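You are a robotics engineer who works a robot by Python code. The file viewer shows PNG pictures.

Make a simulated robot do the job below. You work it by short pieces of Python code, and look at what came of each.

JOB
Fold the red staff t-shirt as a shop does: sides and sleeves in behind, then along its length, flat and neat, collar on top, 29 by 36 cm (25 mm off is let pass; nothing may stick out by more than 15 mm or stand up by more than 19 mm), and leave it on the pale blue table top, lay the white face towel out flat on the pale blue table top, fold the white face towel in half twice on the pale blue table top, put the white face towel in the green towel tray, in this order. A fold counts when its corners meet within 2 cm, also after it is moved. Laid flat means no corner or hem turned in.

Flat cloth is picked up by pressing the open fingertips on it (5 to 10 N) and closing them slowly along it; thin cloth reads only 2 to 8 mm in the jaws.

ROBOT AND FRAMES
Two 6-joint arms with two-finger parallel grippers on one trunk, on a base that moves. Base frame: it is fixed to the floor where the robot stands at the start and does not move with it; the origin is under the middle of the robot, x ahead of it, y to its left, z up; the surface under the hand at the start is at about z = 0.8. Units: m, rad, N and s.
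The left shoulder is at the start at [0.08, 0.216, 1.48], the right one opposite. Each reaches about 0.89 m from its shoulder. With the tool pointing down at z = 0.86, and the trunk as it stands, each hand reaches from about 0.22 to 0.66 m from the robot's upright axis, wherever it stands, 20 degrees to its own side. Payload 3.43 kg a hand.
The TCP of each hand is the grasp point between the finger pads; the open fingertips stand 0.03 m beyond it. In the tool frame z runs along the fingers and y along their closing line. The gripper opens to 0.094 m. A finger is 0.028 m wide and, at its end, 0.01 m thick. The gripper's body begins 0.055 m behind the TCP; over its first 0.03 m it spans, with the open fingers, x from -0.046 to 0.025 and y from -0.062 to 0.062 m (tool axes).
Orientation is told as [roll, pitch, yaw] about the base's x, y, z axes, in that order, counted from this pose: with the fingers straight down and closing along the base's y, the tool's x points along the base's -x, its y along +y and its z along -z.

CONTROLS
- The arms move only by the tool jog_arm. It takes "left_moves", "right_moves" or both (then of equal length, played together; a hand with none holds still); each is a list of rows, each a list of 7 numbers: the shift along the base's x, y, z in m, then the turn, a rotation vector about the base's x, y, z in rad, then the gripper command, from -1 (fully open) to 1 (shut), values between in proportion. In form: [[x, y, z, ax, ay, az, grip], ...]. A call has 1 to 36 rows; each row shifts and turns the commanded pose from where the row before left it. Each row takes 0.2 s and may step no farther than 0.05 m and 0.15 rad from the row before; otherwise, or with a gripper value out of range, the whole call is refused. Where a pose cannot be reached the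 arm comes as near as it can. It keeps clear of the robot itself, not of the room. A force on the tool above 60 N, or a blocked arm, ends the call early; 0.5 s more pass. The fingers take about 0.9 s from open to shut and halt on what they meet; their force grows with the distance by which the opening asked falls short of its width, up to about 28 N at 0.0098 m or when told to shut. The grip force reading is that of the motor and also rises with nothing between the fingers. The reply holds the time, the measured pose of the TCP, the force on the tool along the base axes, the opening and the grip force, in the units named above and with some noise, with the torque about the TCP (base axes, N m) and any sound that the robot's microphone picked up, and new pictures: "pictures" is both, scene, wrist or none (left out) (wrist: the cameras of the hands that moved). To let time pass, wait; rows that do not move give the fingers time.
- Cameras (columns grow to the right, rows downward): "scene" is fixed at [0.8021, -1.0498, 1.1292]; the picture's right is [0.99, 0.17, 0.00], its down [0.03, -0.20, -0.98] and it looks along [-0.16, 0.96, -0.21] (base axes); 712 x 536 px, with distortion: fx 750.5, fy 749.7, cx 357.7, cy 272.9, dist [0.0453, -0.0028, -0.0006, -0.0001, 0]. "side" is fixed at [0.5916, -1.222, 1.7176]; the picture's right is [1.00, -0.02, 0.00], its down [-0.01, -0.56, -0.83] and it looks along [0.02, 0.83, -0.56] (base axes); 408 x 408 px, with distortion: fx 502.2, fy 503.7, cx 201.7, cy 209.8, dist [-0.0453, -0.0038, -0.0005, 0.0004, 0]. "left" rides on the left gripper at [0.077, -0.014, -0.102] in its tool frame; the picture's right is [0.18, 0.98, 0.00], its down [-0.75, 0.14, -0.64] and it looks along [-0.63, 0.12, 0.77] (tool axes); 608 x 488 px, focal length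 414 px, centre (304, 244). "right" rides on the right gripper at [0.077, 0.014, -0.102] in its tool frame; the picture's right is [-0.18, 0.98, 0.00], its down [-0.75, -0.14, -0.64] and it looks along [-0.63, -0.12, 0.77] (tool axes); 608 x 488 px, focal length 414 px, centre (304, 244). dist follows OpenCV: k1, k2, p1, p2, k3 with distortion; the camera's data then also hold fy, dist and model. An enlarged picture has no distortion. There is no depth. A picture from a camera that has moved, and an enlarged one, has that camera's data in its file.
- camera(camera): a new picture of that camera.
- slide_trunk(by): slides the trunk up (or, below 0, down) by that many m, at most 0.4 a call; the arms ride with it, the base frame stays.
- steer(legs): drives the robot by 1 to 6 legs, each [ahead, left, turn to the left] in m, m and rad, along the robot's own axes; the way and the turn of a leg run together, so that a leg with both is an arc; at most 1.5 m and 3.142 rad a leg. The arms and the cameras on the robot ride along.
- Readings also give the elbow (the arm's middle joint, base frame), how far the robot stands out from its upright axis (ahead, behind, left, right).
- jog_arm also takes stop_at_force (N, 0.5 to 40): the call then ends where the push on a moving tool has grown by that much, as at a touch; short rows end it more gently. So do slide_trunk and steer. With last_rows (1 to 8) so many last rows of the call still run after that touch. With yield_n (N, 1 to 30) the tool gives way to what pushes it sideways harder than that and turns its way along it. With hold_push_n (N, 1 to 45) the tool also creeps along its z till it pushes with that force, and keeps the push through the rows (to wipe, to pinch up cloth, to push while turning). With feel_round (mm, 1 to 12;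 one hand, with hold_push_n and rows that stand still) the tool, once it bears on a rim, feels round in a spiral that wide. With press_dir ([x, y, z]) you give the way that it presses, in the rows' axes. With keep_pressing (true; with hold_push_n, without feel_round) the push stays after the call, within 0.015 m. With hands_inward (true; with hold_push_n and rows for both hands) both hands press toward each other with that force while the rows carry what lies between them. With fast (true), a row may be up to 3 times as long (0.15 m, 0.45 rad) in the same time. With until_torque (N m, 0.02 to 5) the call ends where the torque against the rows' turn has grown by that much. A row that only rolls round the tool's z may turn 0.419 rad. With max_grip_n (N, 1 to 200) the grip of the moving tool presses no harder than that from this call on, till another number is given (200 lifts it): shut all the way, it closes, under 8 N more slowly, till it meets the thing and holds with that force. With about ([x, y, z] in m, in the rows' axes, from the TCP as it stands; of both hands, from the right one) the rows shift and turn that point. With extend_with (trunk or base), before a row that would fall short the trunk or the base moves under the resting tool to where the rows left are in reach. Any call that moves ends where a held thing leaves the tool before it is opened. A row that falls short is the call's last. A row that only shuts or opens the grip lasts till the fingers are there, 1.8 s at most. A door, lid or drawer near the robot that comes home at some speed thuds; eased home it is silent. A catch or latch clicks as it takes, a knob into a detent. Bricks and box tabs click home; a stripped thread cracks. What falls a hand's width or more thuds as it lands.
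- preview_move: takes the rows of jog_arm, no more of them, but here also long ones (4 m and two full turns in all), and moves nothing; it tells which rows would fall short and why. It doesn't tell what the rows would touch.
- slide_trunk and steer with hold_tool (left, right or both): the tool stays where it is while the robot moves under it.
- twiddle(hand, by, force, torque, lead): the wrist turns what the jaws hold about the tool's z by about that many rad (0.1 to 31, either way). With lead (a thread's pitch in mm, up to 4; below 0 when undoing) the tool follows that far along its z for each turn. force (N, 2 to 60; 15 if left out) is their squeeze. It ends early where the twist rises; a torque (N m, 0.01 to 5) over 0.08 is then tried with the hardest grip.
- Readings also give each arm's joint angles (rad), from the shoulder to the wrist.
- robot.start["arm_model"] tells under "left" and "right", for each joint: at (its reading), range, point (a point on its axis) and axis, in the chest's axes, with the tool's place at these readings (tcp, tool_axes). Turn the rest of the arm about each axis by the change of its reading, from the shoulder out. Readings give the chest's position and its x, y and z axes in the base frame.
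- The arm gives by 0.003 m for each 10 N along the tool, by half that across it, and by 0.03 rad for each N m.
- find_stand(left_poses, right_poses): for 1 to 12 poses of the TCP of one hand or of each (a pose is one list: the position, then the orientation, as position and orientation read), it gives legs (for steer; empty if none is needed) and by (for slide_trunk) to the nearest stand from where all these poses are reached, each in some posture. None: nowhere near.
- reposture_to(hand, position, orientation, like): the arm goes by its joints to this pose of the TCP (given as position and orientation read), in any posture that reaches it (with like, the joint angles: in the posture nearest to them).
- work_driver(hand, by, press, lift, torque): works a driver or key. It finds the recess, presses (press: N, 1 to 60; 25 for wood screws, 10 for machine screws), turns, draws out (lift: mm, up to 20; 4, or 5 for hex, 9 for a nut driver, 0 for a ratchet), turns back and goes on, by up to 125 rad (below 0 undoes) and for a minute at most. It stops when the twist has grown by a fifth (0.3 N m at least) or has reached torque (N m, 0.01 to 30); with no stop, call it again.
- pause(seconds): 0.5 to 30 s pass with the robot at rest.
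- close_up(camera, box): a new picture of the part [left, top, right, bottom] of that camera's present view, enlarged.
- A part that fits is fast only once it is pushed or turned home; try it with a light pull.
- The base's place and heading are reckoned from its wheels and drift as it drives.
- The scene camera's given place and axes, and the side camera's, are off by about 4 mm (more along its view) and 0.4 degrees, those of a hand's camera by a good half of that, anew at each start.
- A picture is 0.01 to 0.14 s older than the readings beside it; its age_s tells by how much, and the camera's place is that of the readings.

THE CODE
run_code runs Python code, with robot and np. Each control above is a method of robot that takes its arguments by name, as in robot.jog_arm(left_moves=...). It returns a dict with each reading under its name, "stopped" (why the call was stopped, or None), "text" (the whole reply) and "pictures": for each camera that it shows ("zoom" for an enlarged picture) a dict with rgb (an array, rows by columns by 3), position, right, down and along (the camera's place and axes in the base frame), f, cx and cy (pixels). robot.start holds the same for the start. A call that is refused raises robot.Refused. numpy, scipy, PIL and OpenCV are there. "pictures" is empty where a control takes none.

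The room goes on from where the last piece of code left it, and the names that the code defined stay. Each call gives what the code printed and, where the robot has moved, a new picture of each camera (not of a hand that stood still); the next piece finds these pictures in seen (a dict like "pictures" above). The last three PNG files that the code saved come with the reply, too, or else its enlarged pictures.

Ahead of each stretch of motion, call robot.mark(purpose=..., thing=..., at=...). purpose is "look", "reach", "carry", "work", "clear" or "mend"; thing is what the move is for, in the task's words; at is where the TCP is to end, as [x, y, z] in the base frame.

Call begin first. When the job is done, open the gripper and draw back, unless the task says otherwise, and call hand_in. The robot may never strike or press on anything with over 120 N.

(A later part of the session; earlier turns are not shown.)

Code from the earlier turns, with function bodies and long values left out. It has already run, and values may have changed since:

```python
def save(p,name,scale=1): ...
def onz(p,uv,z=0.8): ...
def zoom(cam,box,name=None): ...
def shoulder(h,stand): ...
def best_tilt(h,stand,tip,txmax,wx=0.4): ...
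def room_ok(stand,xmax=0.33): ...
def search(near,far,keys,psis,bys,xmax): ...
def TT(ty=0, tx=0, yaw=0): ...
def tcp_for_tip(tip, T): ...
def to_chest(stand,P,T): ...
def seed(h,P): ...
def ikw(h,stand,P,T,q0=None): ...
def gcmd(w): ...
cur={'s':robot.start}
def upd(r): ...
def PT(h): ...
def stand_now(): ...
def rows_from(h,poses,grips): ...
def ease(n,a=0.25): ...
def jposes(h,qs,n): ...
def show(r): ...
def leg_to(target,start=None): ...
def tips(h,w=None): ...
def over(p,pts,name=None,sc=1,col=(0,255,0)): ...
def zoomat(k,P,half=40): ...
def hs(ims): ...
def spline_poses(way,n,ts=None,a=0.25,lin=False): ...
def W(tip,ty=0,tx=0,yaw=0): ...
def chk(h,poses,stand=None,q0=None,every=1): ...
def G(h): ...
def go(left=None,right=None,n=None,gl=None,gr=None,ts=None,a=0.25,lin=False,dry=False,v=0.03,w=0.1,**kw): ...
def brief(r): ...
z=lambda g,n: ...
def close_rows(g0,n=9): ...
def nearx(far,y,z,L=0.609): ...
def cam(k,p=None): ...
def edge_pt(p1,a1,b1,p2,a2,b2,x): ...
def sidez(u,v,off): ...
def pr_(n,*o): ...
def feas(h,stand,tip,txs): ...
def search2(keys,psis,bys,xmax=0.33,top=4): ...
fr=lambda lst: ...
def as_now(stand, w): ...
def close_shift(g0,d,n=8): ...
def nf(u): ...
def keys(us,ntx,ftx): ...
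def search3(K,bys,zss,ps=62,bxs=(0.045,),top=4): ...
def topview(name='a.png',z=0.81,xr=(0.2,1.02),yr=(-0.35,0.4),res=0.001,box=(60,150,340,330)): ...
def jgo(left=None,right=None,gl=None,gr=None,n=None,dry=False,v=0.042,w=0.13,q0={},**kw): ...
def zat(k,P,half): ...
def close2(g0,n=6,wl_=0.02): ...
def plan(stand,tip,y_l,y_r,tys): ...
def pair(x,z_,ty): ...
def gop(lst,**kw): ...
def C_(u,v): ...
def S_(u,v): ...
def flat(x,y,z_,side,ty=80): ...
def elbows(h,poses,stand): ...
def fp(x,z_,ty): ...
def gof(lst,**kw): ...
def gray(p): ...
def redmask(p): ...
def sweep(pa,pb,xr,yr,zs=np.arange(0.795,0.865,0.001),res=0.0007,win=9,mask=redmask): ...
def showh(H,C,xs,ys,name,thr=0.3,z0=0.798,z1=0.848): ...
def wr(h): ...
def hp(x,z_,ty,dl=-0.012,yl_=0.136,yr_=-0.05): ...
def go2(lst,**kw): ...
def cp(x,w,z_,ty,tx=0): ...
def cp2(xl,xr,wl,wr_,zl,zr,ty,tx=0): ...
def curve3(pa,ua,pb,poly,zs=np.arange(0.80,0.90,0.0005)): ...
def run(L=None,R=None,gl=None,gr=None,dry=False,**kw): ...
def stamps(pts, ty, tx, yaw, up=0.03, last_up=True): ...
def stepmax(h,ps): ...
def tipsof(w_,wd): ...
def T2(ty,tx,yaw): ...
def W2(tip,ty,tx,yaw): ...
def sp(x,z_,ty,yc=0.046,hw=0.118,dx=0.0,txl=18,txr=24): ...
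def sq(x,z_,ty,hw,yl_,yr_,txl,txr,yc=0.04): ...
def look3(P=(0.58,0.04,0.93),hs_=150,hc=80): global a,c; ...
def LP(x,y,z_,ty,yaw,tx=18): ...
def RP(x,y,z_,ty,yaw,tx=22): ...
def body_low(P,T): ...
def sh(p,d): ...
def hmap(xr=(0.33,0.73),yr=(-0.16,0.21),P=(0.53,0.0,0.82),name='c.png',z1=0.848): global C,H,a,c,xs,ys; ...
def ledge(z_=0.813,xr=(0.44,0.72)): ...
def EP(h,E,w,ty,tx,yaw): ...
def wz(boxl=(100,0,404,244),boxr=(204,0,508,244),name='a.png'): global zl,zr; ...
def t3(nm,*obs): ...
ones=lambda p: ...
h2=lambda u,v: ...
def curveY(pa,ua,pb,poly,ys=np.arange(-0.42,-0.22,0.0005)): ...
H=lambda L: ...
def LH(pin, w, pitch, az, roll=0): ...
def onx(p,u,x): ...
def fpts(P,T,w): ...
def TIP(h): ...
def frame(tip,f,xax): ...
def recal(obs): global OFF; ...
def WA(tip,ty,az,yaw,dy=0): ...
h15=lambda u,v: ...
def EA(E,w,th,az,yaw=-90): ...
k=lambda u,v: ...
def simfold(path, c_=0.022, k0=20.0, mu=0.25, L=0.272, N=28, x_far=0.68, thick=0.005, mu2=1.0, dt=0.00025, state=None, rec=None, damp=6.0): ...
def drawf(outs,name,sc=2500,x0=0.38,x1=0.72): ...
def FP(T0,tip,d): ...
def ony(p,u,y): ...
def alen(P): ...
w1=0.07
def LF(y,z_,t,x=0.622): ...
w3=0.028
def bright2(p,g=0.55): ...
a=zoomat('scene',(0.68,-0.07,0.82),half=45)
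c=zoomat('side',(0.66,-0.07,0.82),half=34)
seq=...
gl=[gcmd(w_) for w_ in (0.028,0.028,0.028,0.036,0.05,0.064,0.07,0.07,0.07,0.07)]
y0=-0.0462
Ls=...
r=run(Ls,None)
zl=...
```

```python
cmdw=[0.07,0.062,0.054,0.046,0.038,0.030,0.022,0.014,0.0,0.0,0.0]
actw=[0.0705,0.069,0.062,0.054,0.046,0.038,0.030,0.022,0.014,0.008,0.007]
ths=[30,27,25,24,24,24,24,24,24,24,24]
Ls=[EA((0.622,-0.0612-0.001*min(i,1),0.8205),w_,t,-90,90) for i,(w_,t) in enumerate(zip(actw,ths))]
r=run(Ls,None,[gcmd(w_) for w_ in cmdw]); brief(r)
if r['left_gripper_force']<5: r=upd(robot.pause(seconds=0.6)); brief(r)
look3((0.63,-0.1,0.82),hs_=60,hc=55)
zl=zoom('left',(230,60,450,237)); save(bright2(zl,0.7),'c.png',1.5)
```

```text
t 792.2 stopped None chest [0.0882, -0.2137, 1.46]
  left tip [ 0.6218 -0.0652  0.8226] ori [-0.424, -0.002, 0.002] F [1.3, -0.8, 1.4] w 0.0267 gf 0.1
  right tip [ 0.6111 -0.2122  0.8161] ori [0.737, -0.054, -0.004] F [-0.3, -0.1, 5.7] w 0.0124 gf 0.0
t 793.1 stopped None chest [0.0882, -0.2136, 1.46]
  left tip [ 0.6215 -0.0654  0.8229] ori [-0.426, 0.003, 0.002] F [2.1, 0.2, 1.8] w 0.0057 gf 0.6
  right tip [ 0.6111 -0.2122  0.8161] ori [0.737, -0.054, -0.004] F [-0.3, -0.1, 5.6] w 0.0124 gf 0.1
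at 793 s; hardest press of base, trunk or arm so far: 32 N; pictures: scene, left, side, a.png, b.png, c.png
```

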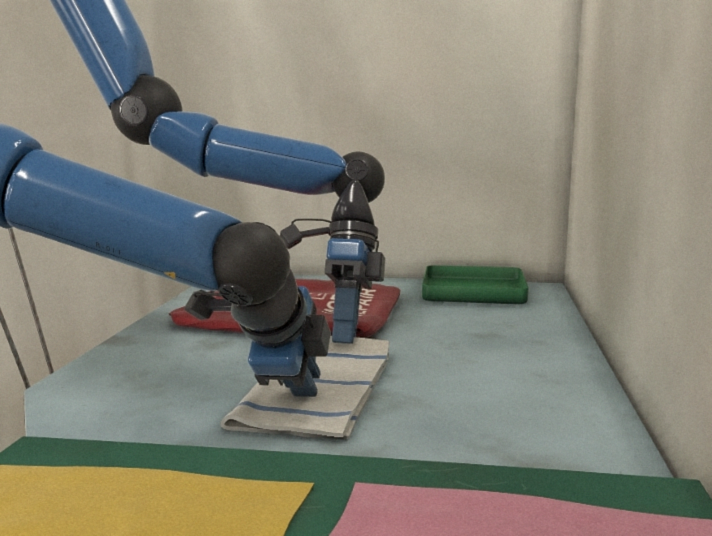

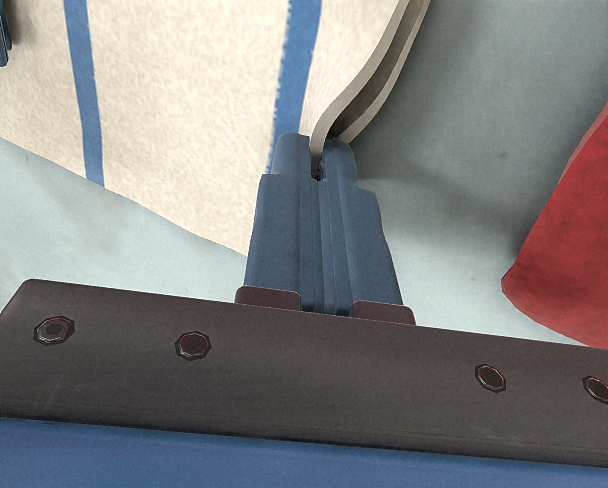

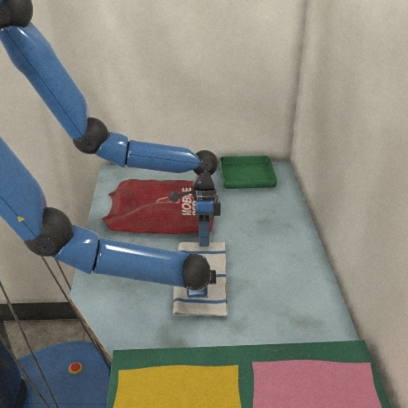

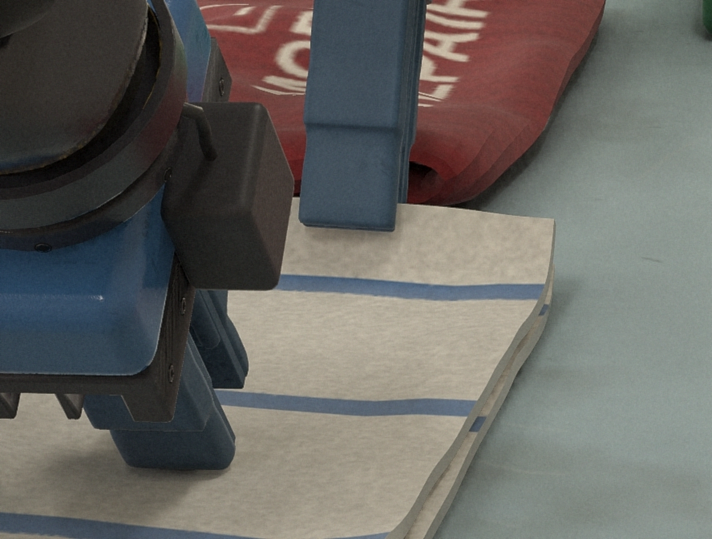

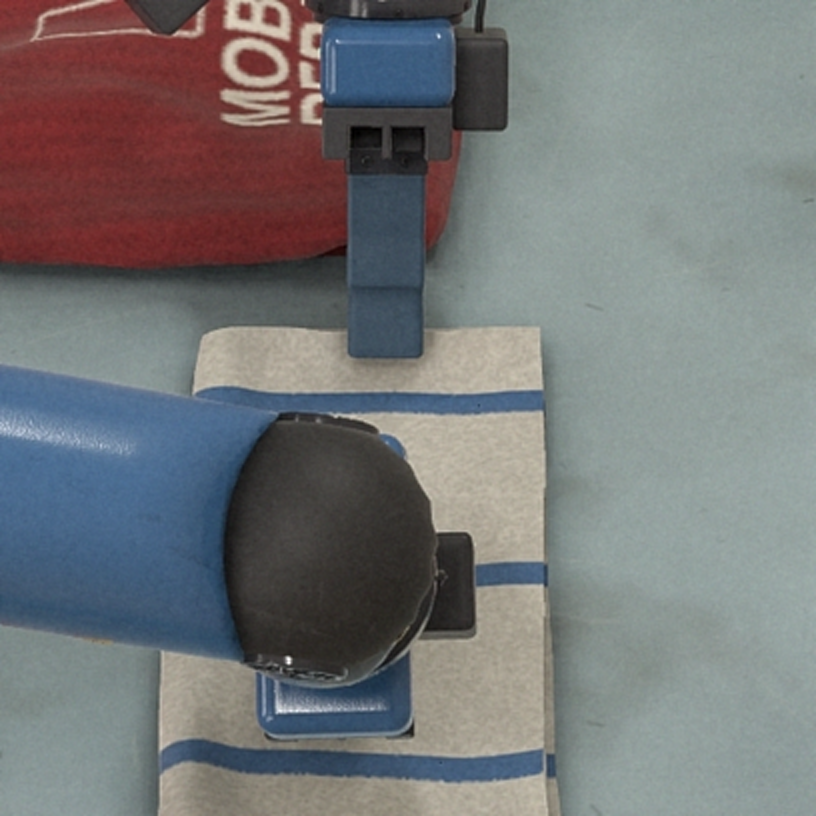

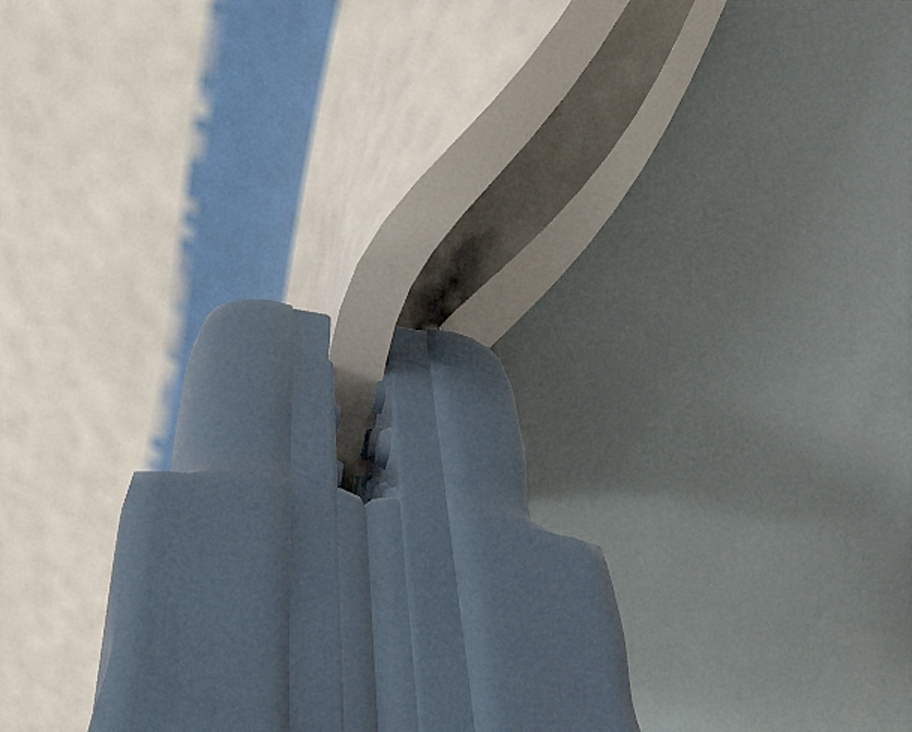

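```python
r=upd(robot.pause(seconds=0.5)); print(r['left_gripper_width'],r['left_gripper_force'])
w4=0.030
robot.mark(purpose='mend',thing='white face towel',at=[0.622,-0.04,0.835])
L0=PT('left')
Ls=[L0,L0,EA((0.622,-0.046,0.816),w4,24,-90,90),EA((0.622,-0.039,0.812),w4,26,-90,90),EA((0.622,-0.038,0.8065),w4,28,-90,90)]
r=run(Ls,None,gcmd(w4),max_grip_n=200); brief(r)
look3((0.63,-0.1,0.82),hs_=60,hc=55)
zl=zoom('left',(230,60,450,237)); save(bright2(zl,0.7),'c.png',1.5)
```

```text
0.0027 20.0
t 795.6 stopped None chest [0.0881, -0.2137, 1.46]
  left tip [ 0.6216 -0.0517  0.814 ] ori [-0.489, -0.005, 0.002] F [1.7, -1.3, 2.6] w 0.0297 gf 0.0
  right tip [ 0.6111 -0.2123  0.8161] ori [0.737, -0.054, -0.004] F [0.1, 0.2, 5.5] w 0.0124 gf 0.0
at 796 s; hardest press of base, trunk or arm so far: 32 N; pictures: scene, left, side, a.png, b.png, c.png
```

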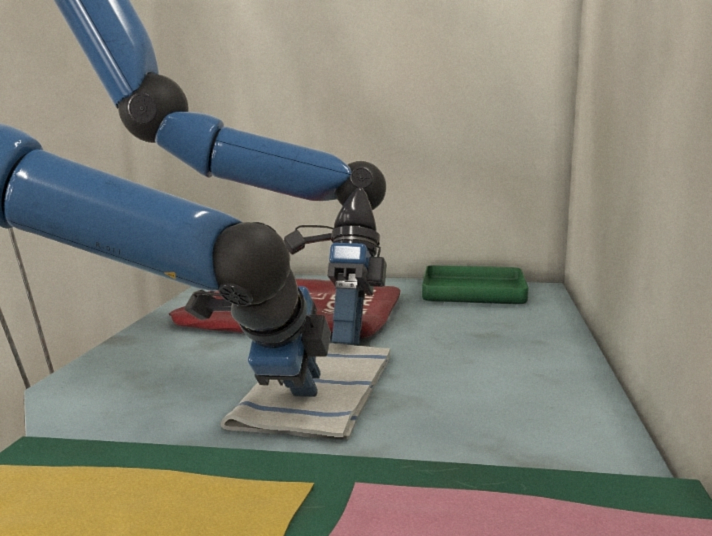

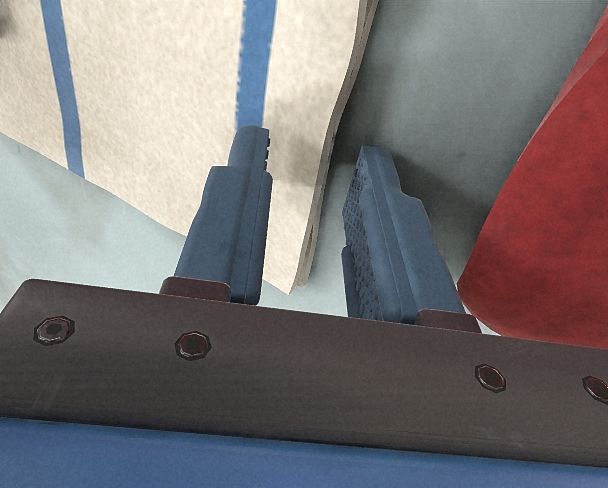

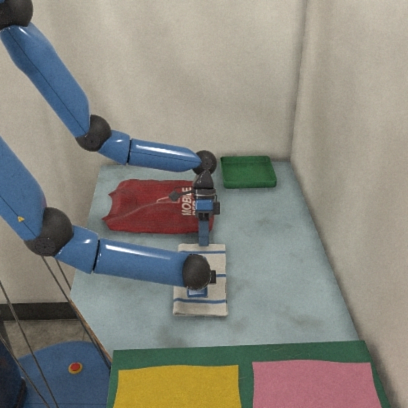

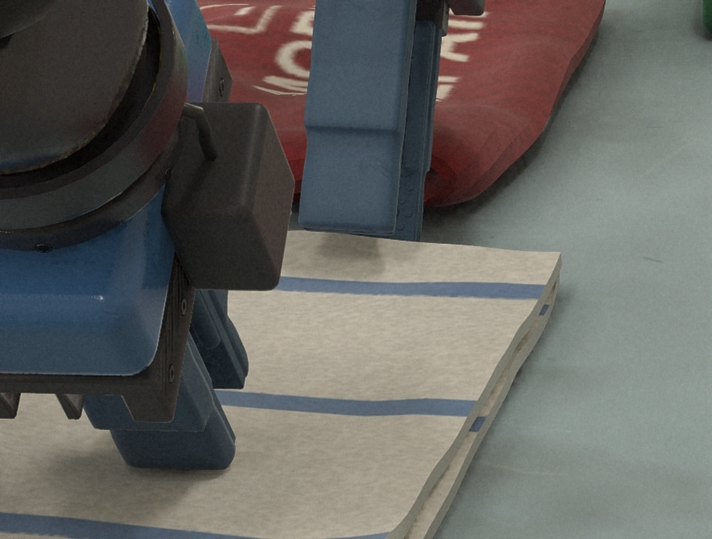

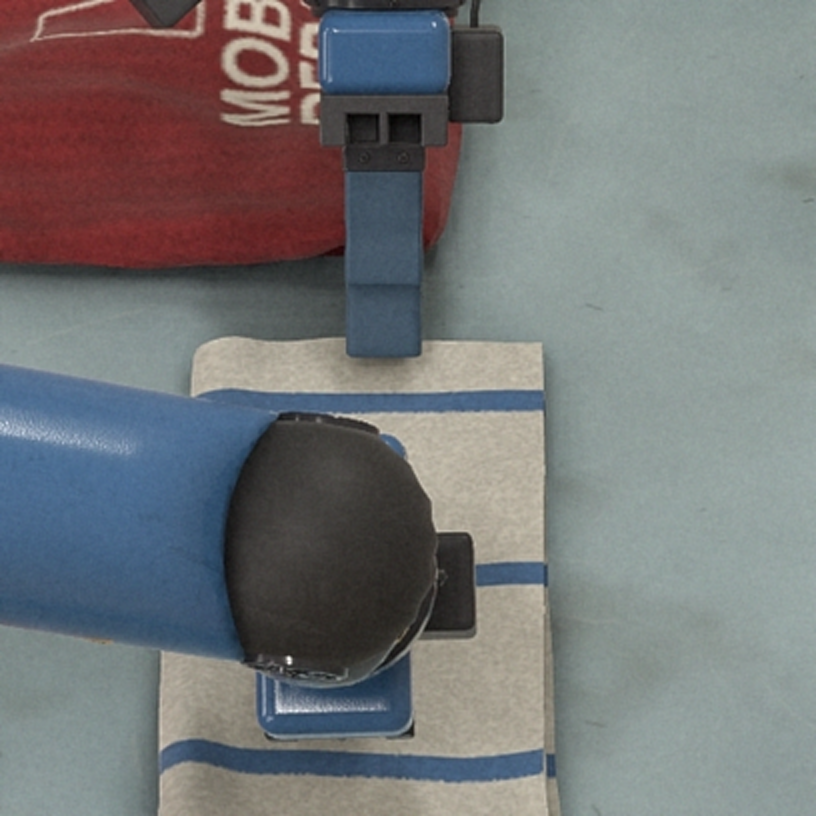

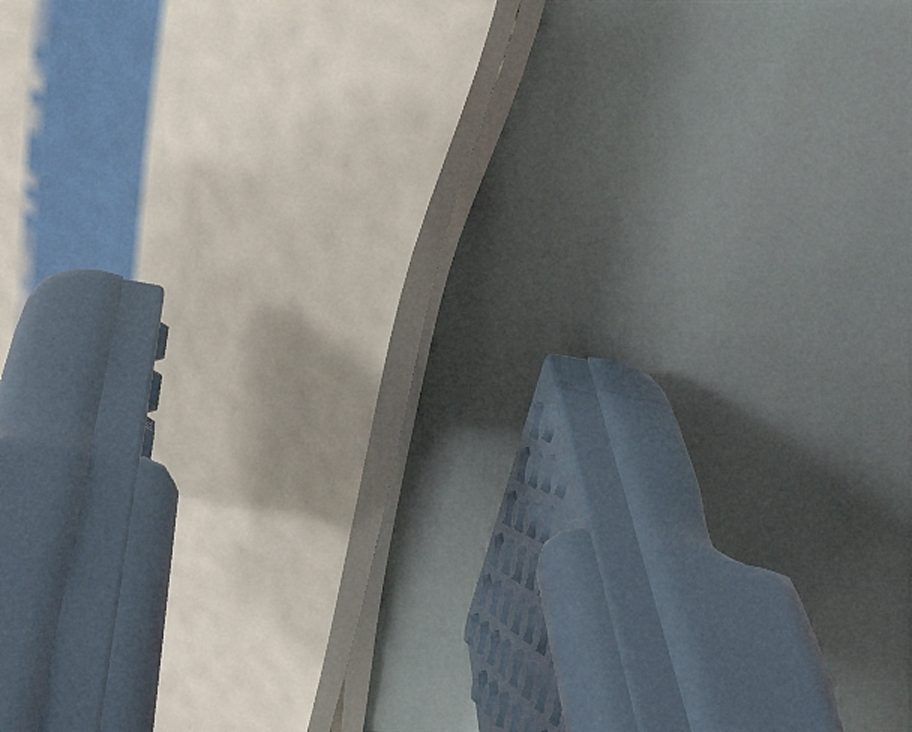

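```python
ys=np.arange(-0.07,-0.03,0.0002)
print(curveY(a,[(300,231),(360,237),(420,242),(500,249)],zl,[h15(*u) for u in [(497,0),(450,140),(410,270),(380,390),(350,530),(312,720)]],ys=ys))
P,T=PT('left'); E=TIP('left')+T[:,1]*0.0297/2; print('E',E.round(4), onz(zl,h15(550,356),E[2]).round(4))
for z_ in (0.803,0.806,0.809): print([onz(zl,h15(*u),z_).round(4) for u in [(440,300),(405,460),(380,610)]])
```

```text
[[ 6.02500e-01 -4.72000e-02  8.15100e-01  2.88800e-01]
 [ 6.21300e-01 -4.74000e-02  8.14200e-01  6.23000e-01]
 [ 6.39900e-01 -4.72000e-02  8.13500e-01  7.38300e-01]
 [ 6.64400e-01 -4.62000e-02  8.12200e-01  8.19807e+01]]
E [ 0.6216 -0.0386  0.8071] [ 0.6061 -0.0363  0.8071]
[array([ 0.6071, -0.0482,  0.803 ]), array([ 0.6231, -0.0477,  0.803 ]), array([ 0.6397, -0.0464,  0.803 ])]
[array([ 0.6057, -0.0472,  0.806 ]), array([ 0.6213, -0.0467,  0.806 ]), array([ 0.6375, -0.0454,  0.806 ])]
[array([ 0.6043, -0.0462,  0.809 ]), array([ 0.6195, -0.0457,  0.809 ]), array([ 0.6354, -0.0444,  0.809 ])]
at 796 s; hardest press of base, trunk or arm so far: 32 N; pictures: none, as the robot has not moved
```

```python
robot.mark(purpose='reach',thing='white face towel',at=[0.622,-0.054,0.848])
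Ls=[EA((0.622,y,z_),w4,22,-90,90) for y,z_ in [(-0.040,0.8040),(-0.0450,0.8034),(-0.0478,0.8060),(-0.0503,0.8105),(-0.052,0.8142)]]
Ls+=[Ls[-1]]*3
r=run(Ls,None,[gcmd(w4)]*5+[1.0]*3); brief(r)
if r['left_gripper_force']<5: r=upd(robot.pause(seconds=0.6)); brief(r)
look3((0.63,-0.1,0.82),hs_=60,hc=55)
zl=zoom('left',(230,60,450,237)); save(bright2(zl,0.7),'c.png',1.5)
```

```text
t 798.3 stopped None chest [0.0882, -0.2137, 1.46]
  left tip [ 0.6218 -0.065   0.8197] ori [-0.384, 0.005, 0.002] F [1.0, 0.6, 1.8] w 0.0046 gf 27.8
  right tip [ 0.6111 -0.2122  0.8161] ori [0.738, -0.054, -0.004] F [0.3, -0.4, 6.0] w 0.0124 gf 0.1
at 798 s; hardest press of base, trunk or arm so far: 32 N; pictures: scene, left, side, a.png, b.png, c.png
```

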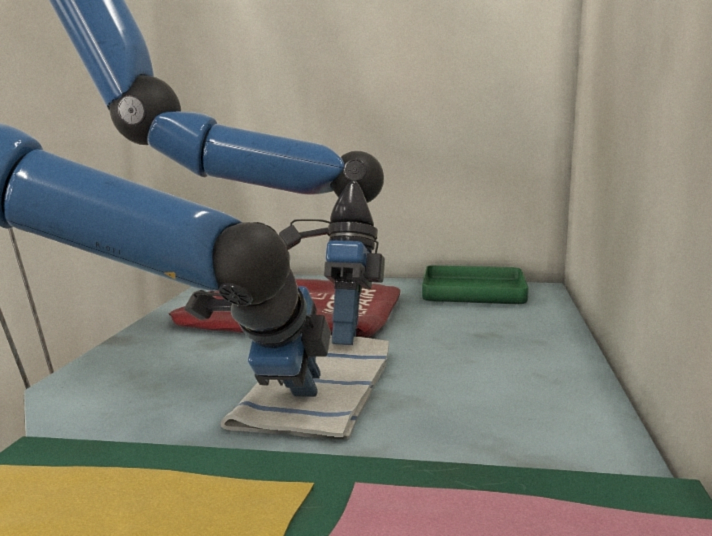

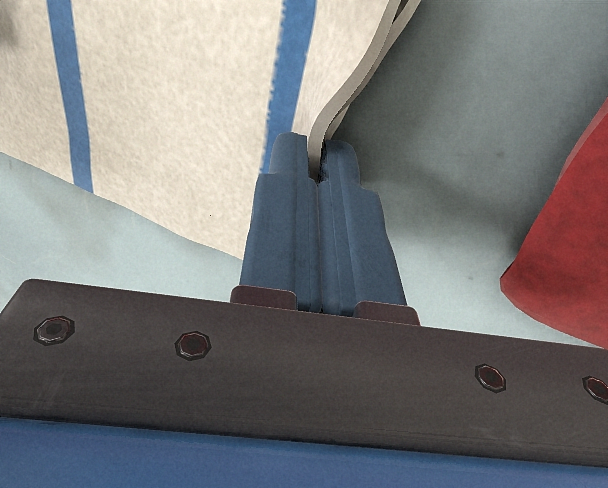

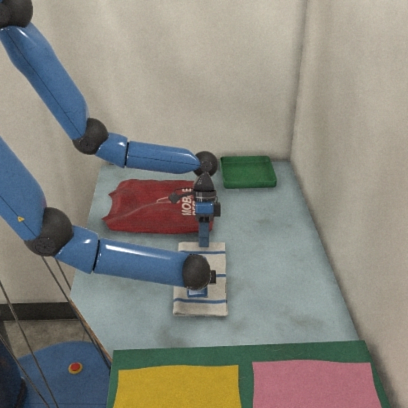

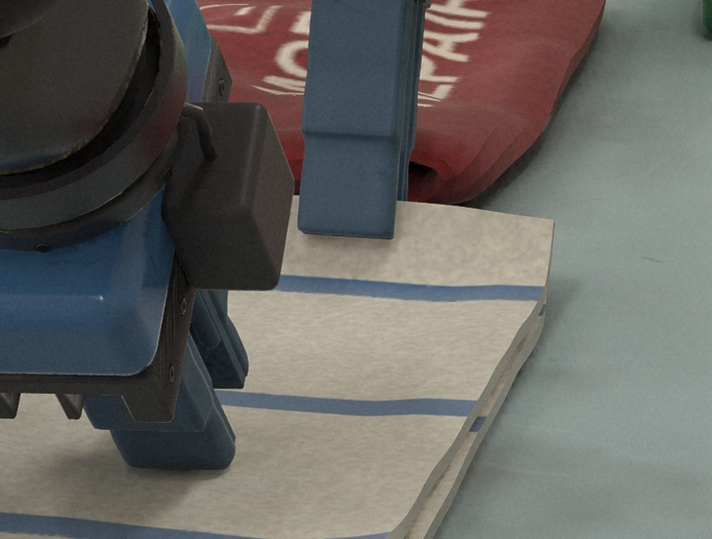

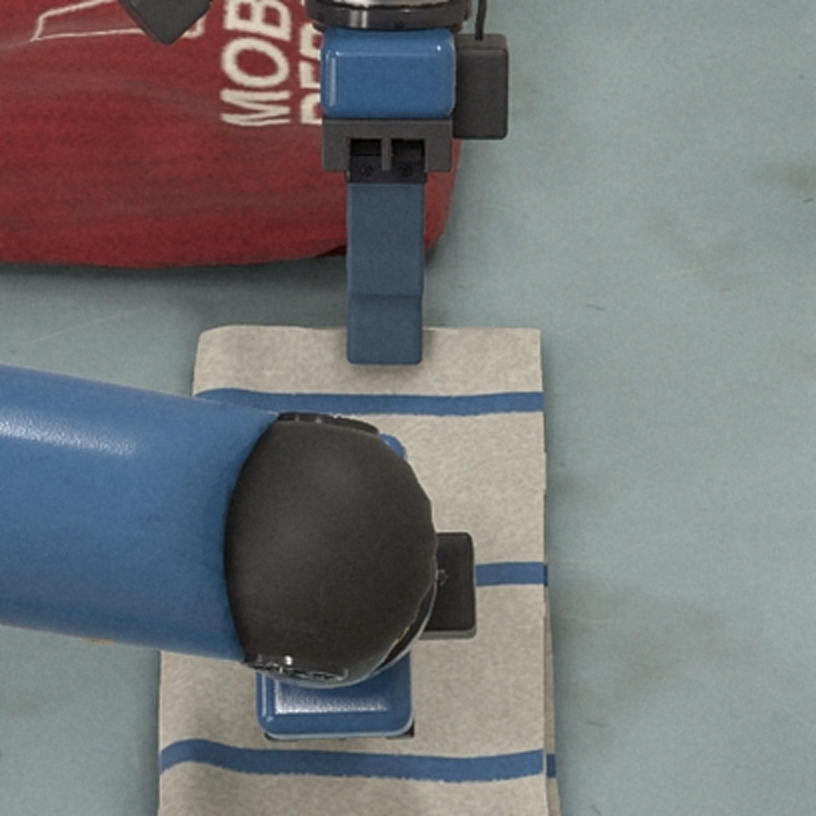

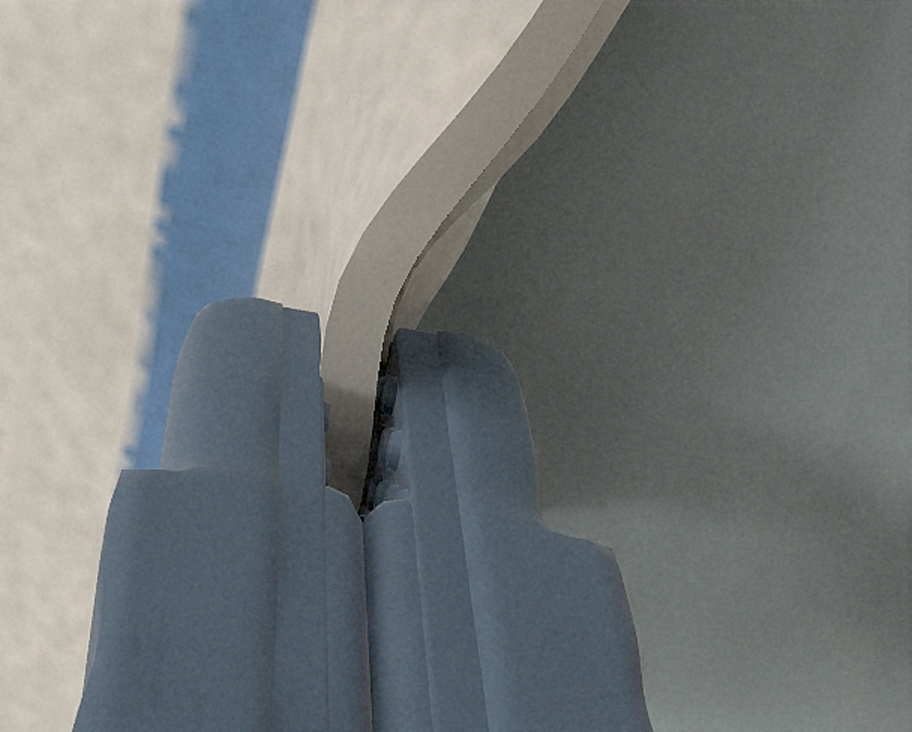

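```python
st=stand_now()
for sz in (1.46,1.40,1.37):
    for p in [LF(-0.19,0.925,0),LF(-0.313,0.83,-5),LF(-0.313,0.83,-18)]:
        q,e=ikw('left',(st[0],st[1],st[2],sz),*p,np.array(cur['s']['left_joint angles'])); print(sz,q.round(2),round(e,4))
robot.mark(purpose='work',thing='fold the white face towel in half',at=[0.622,-0.32,0.86])
r=upd(robot.slide_trunk(by=-0.085,hold_tool='both')); brief(r)
```

```text
1.46 [-0.41  0.41  0.    1.34  0.   -1.74  0.4 ] 0.0
1.46 [-0.65  0.96  0.    0.03 -0.08 -1.01  0.68] 0.0088
1.46 [-0.72  0.91  0.    0.14 -0.24 -1.25  0.8 ] 0.0466
1.4 [-0.41  0.43  0.    1.49  0.   -1.92  0.4 ] 0.0
1.4 [-0.65  0.68  0.    0.75 -0.07 -1.49  0.64] 0.0
1.4 [-0.72  0.83  0.    0.46 -0.23 -1.49  0.75] 0.009
1.37 [-0.41  0.45  0.    1.55  0.   -2.    0.4 ] 0.0
1.37 [-0.65  0.66  0.    0.9  -0.07 -1.61  0.63] 0.0
1.37 [-0.72  0.87  0.    0.47 -0.24 -1.54  0.74] 0.0
t 800.1 stopped None chest [0.0885, -0.2135, 1.3747]
  left tip [ 0.6221 -0.0657  0.8197] ori [-0.384, 0.005, 0.004] F [2.4, 2.0, 3.2] w 0.0046 gf 28.1
  right tip [ 0.611  -0.2121  0.8165] ori [0.738, -0.056, -0.003] F [1.2, 1.0, 3.5] w 0.0124 gf 0.1
at 800 s; hardest press of base, trunk or arm so far: 32 N; pictures: scene, side
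```

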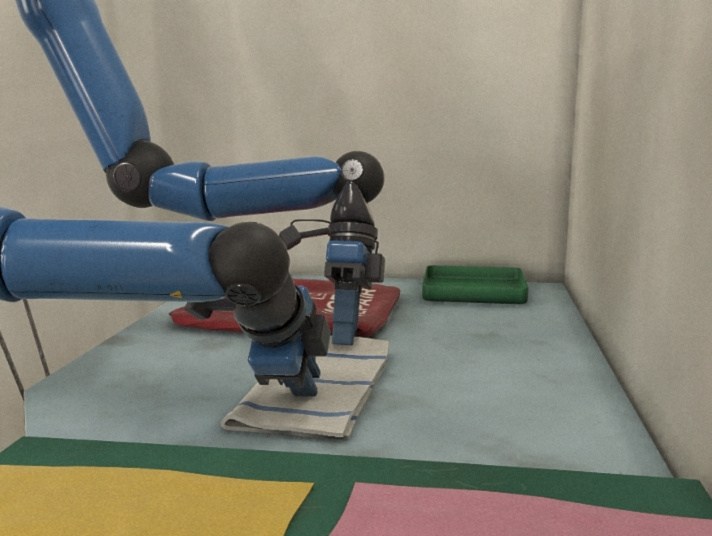

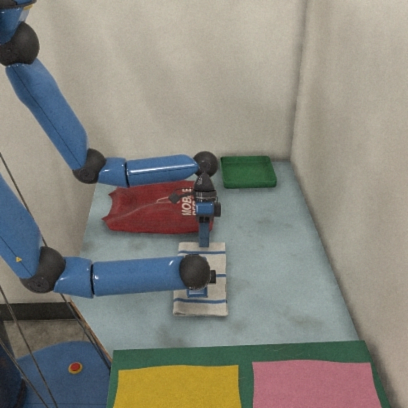

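```python
def LF(y,z_,t,x=0.622,ty=0): return W2((x,y,z_),ty,-t,0)
Lw=[LF(-0.100,0.866,15,ty=1),LF(-0.148,0.909,7,ty=3),LF(-0.193,0.919,0,ty=3),LF(-0.245,0.896,-7,ty=1),LF(-0.283,0.866,-12)]
N=18
Ls=spline_poses([PT('left')]+Lw,N,a=0.2)
R0_=PT('right')
Rw=[W2((0.60,-0.25,0.847),4,42,0),W2((0.55,-0.35,0.885),10,38,0),W2((0.475,-0.405,0.905),18,28,0)]
Rs=[R0_]*6+spline_poses([R0_]+Rw,N-6,ts=[0,0.25,0.62,1],a=0.15)
print(min((l[0]+0.03*l[1][:,2])[1]-(r_[0]+0.03*r_[1][:,2])[1] for l,r_ in zip(Ls,Rs)))
chk('left',Ls); chk('right',Rs)
r=run(Ls,Rs); brief(r)
if r:
    look3((0.63,-0.25,0.83),hs_=60,hc=45)
    save(np.hstack([wr('left')['rgb'],wr('right')['rgb']]),'c.png',1.5)
```

```text
0.0732467959061166
left err 0.0001 J1 -0.65..0.02 elbow 1.01..1.65 roll -0.17..0.38 wrist -1.94..-1.71 J7 0.02..0.61
right err 0.0001 J1 -0.12..0.36 elbow 1.34..2.21 roll 0.58..0.73 wrist -1.82..-1.43 J7 -0.24..0.07
t 804.8 stopped None chest [0.089, -0.2136, 1.3752]
  left tip [ 0.6221 -0.2829  0.8657] ori [0.208, 0.004, -0.007] F [0.9, -0.6, 2.5] w 0.0043 gf 27.9
  right tip [ 0.4743 -0.4045  0.8984] ori [0.487, -0.307, -0.004] F [2.2, 0.9, -1.3] w 0.013 gf 0.0
at 805 s; hardest press of base, trunk or arm so far: 32 N; pictures: scene, right, left, side, a.png, b.png, c.png
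```

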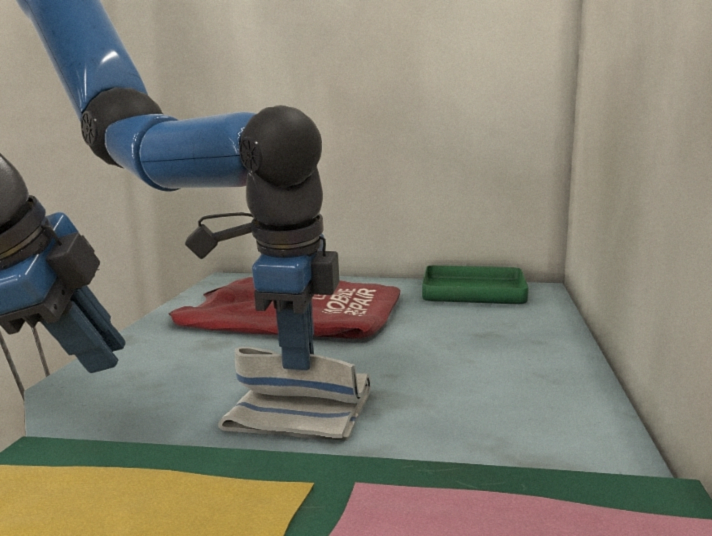

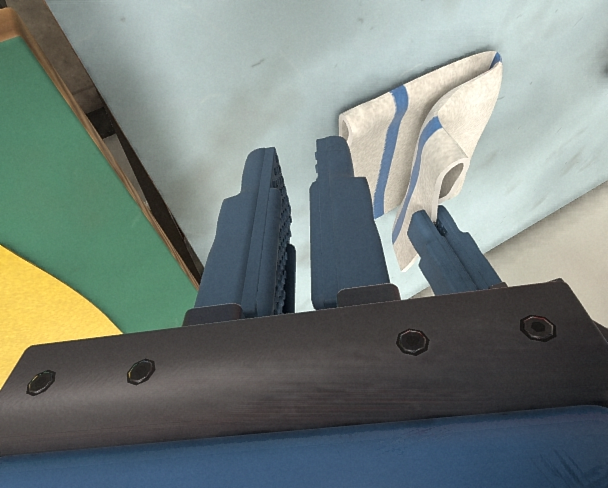

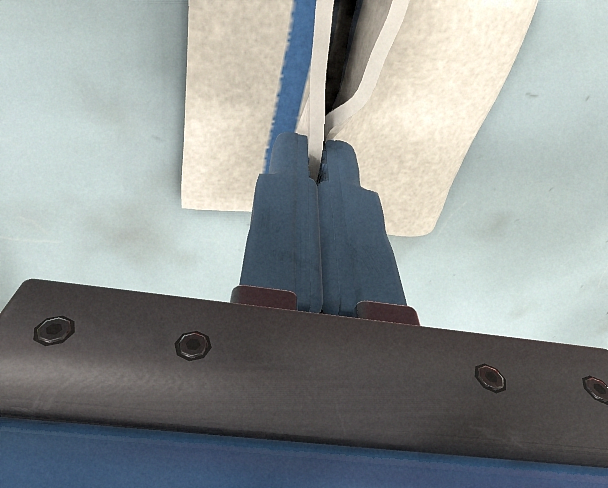

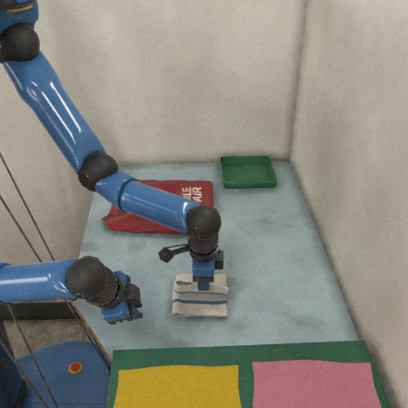

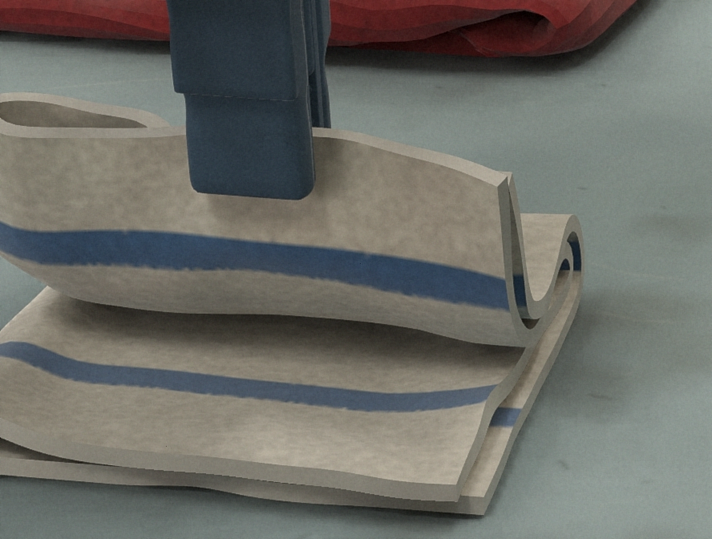

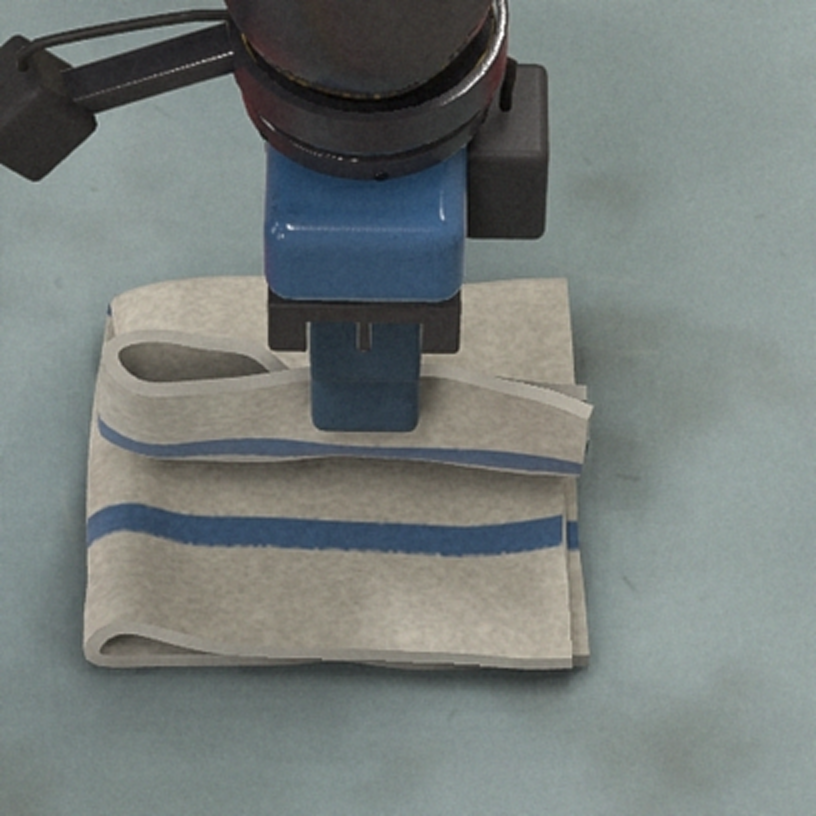

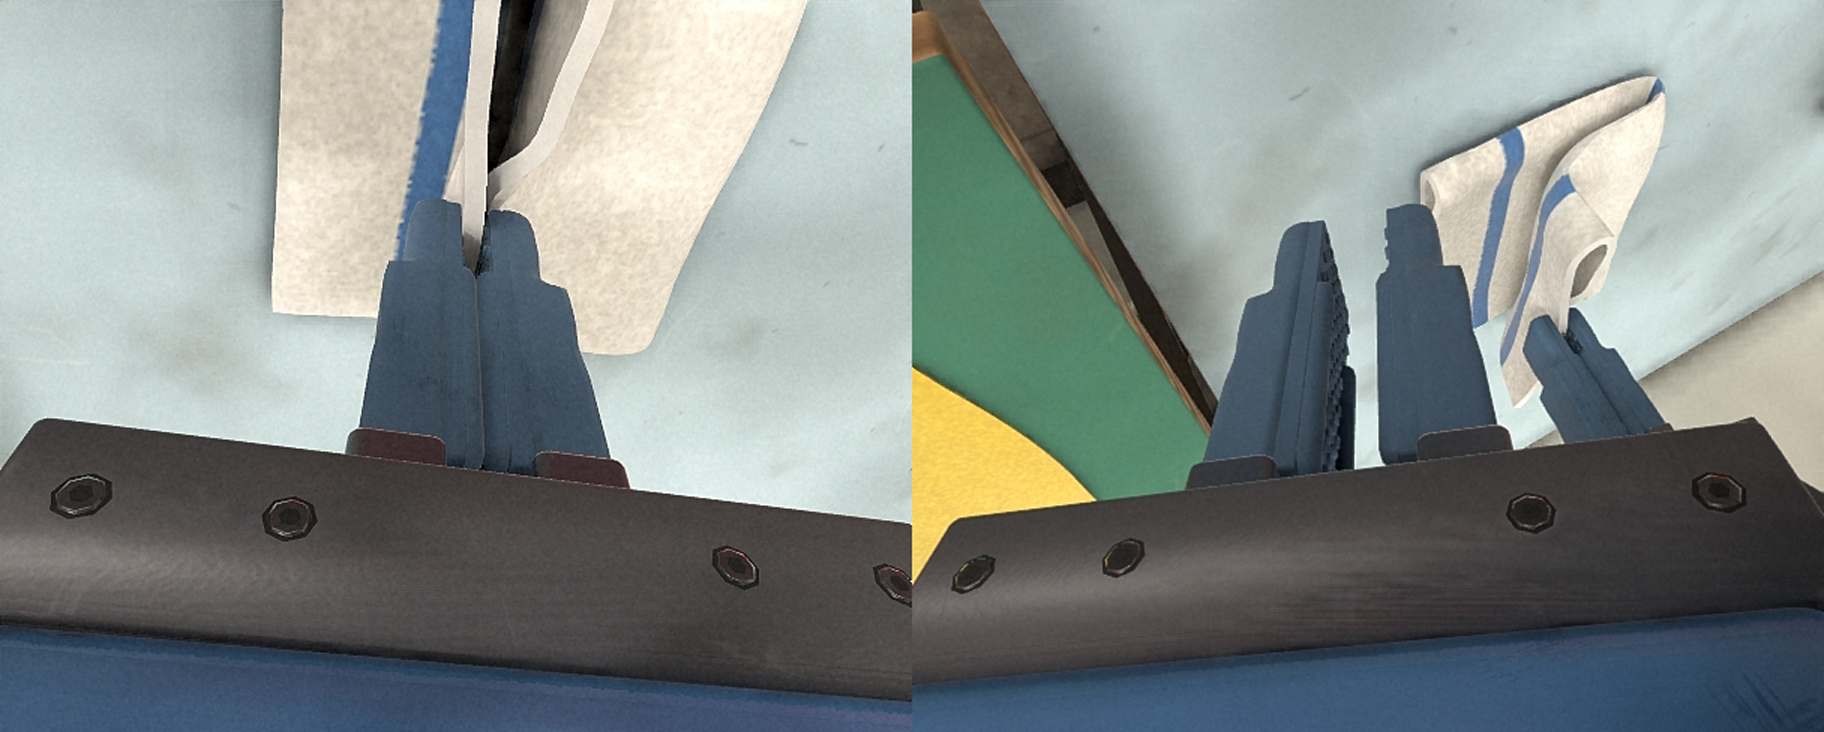

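```python
wl=wr('left'); wrr=wr('right')
print('nose',[onz(wl,h15(*u),0.815).round(4) for u in [(650,345),(700,215),(760,110),(800,10)]])
print('hem',[onz(wl,h15(*u),0.811).round(4) for u in [(273,311),(276,160),(282,10)]])
Q=t3('Q',(a,(459,487)),(c,h2(572,657)))
A_=t3('A',(a,(485,499)),(c,h2(590,655)))
Cc=t3('C',(a,(500,182)),(c,h2(587,418)))
B=t3('B',(a,(512,174)),(c,h2(586,386)))
print('tip',TIP('left'), 'fixed view of tip', t3('tipcorner',(a,(305,199)),(c,h2(415,431))), [q.round(4) for q in tips('left')])
t3('nose top',(a,(577,215)),(c,h2(567,279)))
t3('belly',(a,(527,346)),(c,h2(578,476)))
```

```text
nose [array([ 0.6881, -0.1773,  0.815 ]), array([ 0.629 , -0.1823,  0.815 ]), array([ 0.592 , -0.1783,  0.815 ]), array([ 0.5639, -0.1809,  0.815 ])]
hem [array([ 0.6782, -0.3277,  0.811 ]), array([ 0.6241, -0.3263,  0.811 ]), array([ 0.5848, -0.3247,  0.811 ])]
Q [ 0.6696 -0.3276  0.81  ] [0.4 0.2]
A [ 0.6748 -0.3227  0.8054] [1.2 0.5]
C [ 0.674  -0.3004  0.8725] [1.2 0.5]
B [ 0.6745 -0.2848  0.8694] [0.6 0.3]
tipcorner [ 0.6277 -0.296   0.8644] [0.4 0.2]
tip [ 0.62212596 -0.28290423  0.86574686] fixed view of tip [ 0.62766765 -0.29599286  0.86442887] [array([ 0.6356, -0.2851,  0.8652]), array([ 0.6086, -0.2849,  0.8654]), array([ 0.6355, -0.2949,  0.8632]), array([ 0.6085, -0.2947,  0.8633]), array([ 0.6356, -0.2809,  0.8661]), array([ 0.6086, -0.2807,  0.8662]), array([ 0.6357, -0.2711,  0.8682]), array([ 0.6087, -0.2709,  0.8683])]
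nose top [ 0.6761 -0.1938  0.8273] [0.4 0.2]
belly [ 0.675  -0.2685  0.8203] [0.8 0.3]
at 805 s; hardest press of base, trunk or arm so far: 32 N; pictures: none, as the robot has not moved
```

```python
Ls=[LF(-0.290,0.867,-13),LF(-0.297,0.866,-14),LF(-0.304,0.858,-15),LF(-0.310,0.846,-17),LF(-0.3135,0.837,-18),LF(-0.3145,0.834,-18)]
r=run(Ls,None); brief(r)
if r:
    look3((0.62,-0.27,0.82),hs_=60,hc=45)
    save(np.hstack([wr('left')['rgb'],wr('right')['rgb']]),'c.png',1.5)
```

```text
t 806.4 stopped None chest [0.0889, -0.2133, 1.3752]
  left tip [ 0.6217 -0.3135  0.8343] ori [0.316, -0.002, 0.002] F [0.2, -0.9, 1.9] w 0.0043 gf 28.1
  right tip [ 0.4742 -0.4043  0.8985] ori [0.487, -0.307, -0.004] F [0.2, 0.5, -1.4] w 0.013 gf 0.1
at 806 s; hardest press of base, trunk or arm so far: 32 N; pictures: scene, left, side, a.png, b.png, c.png
```

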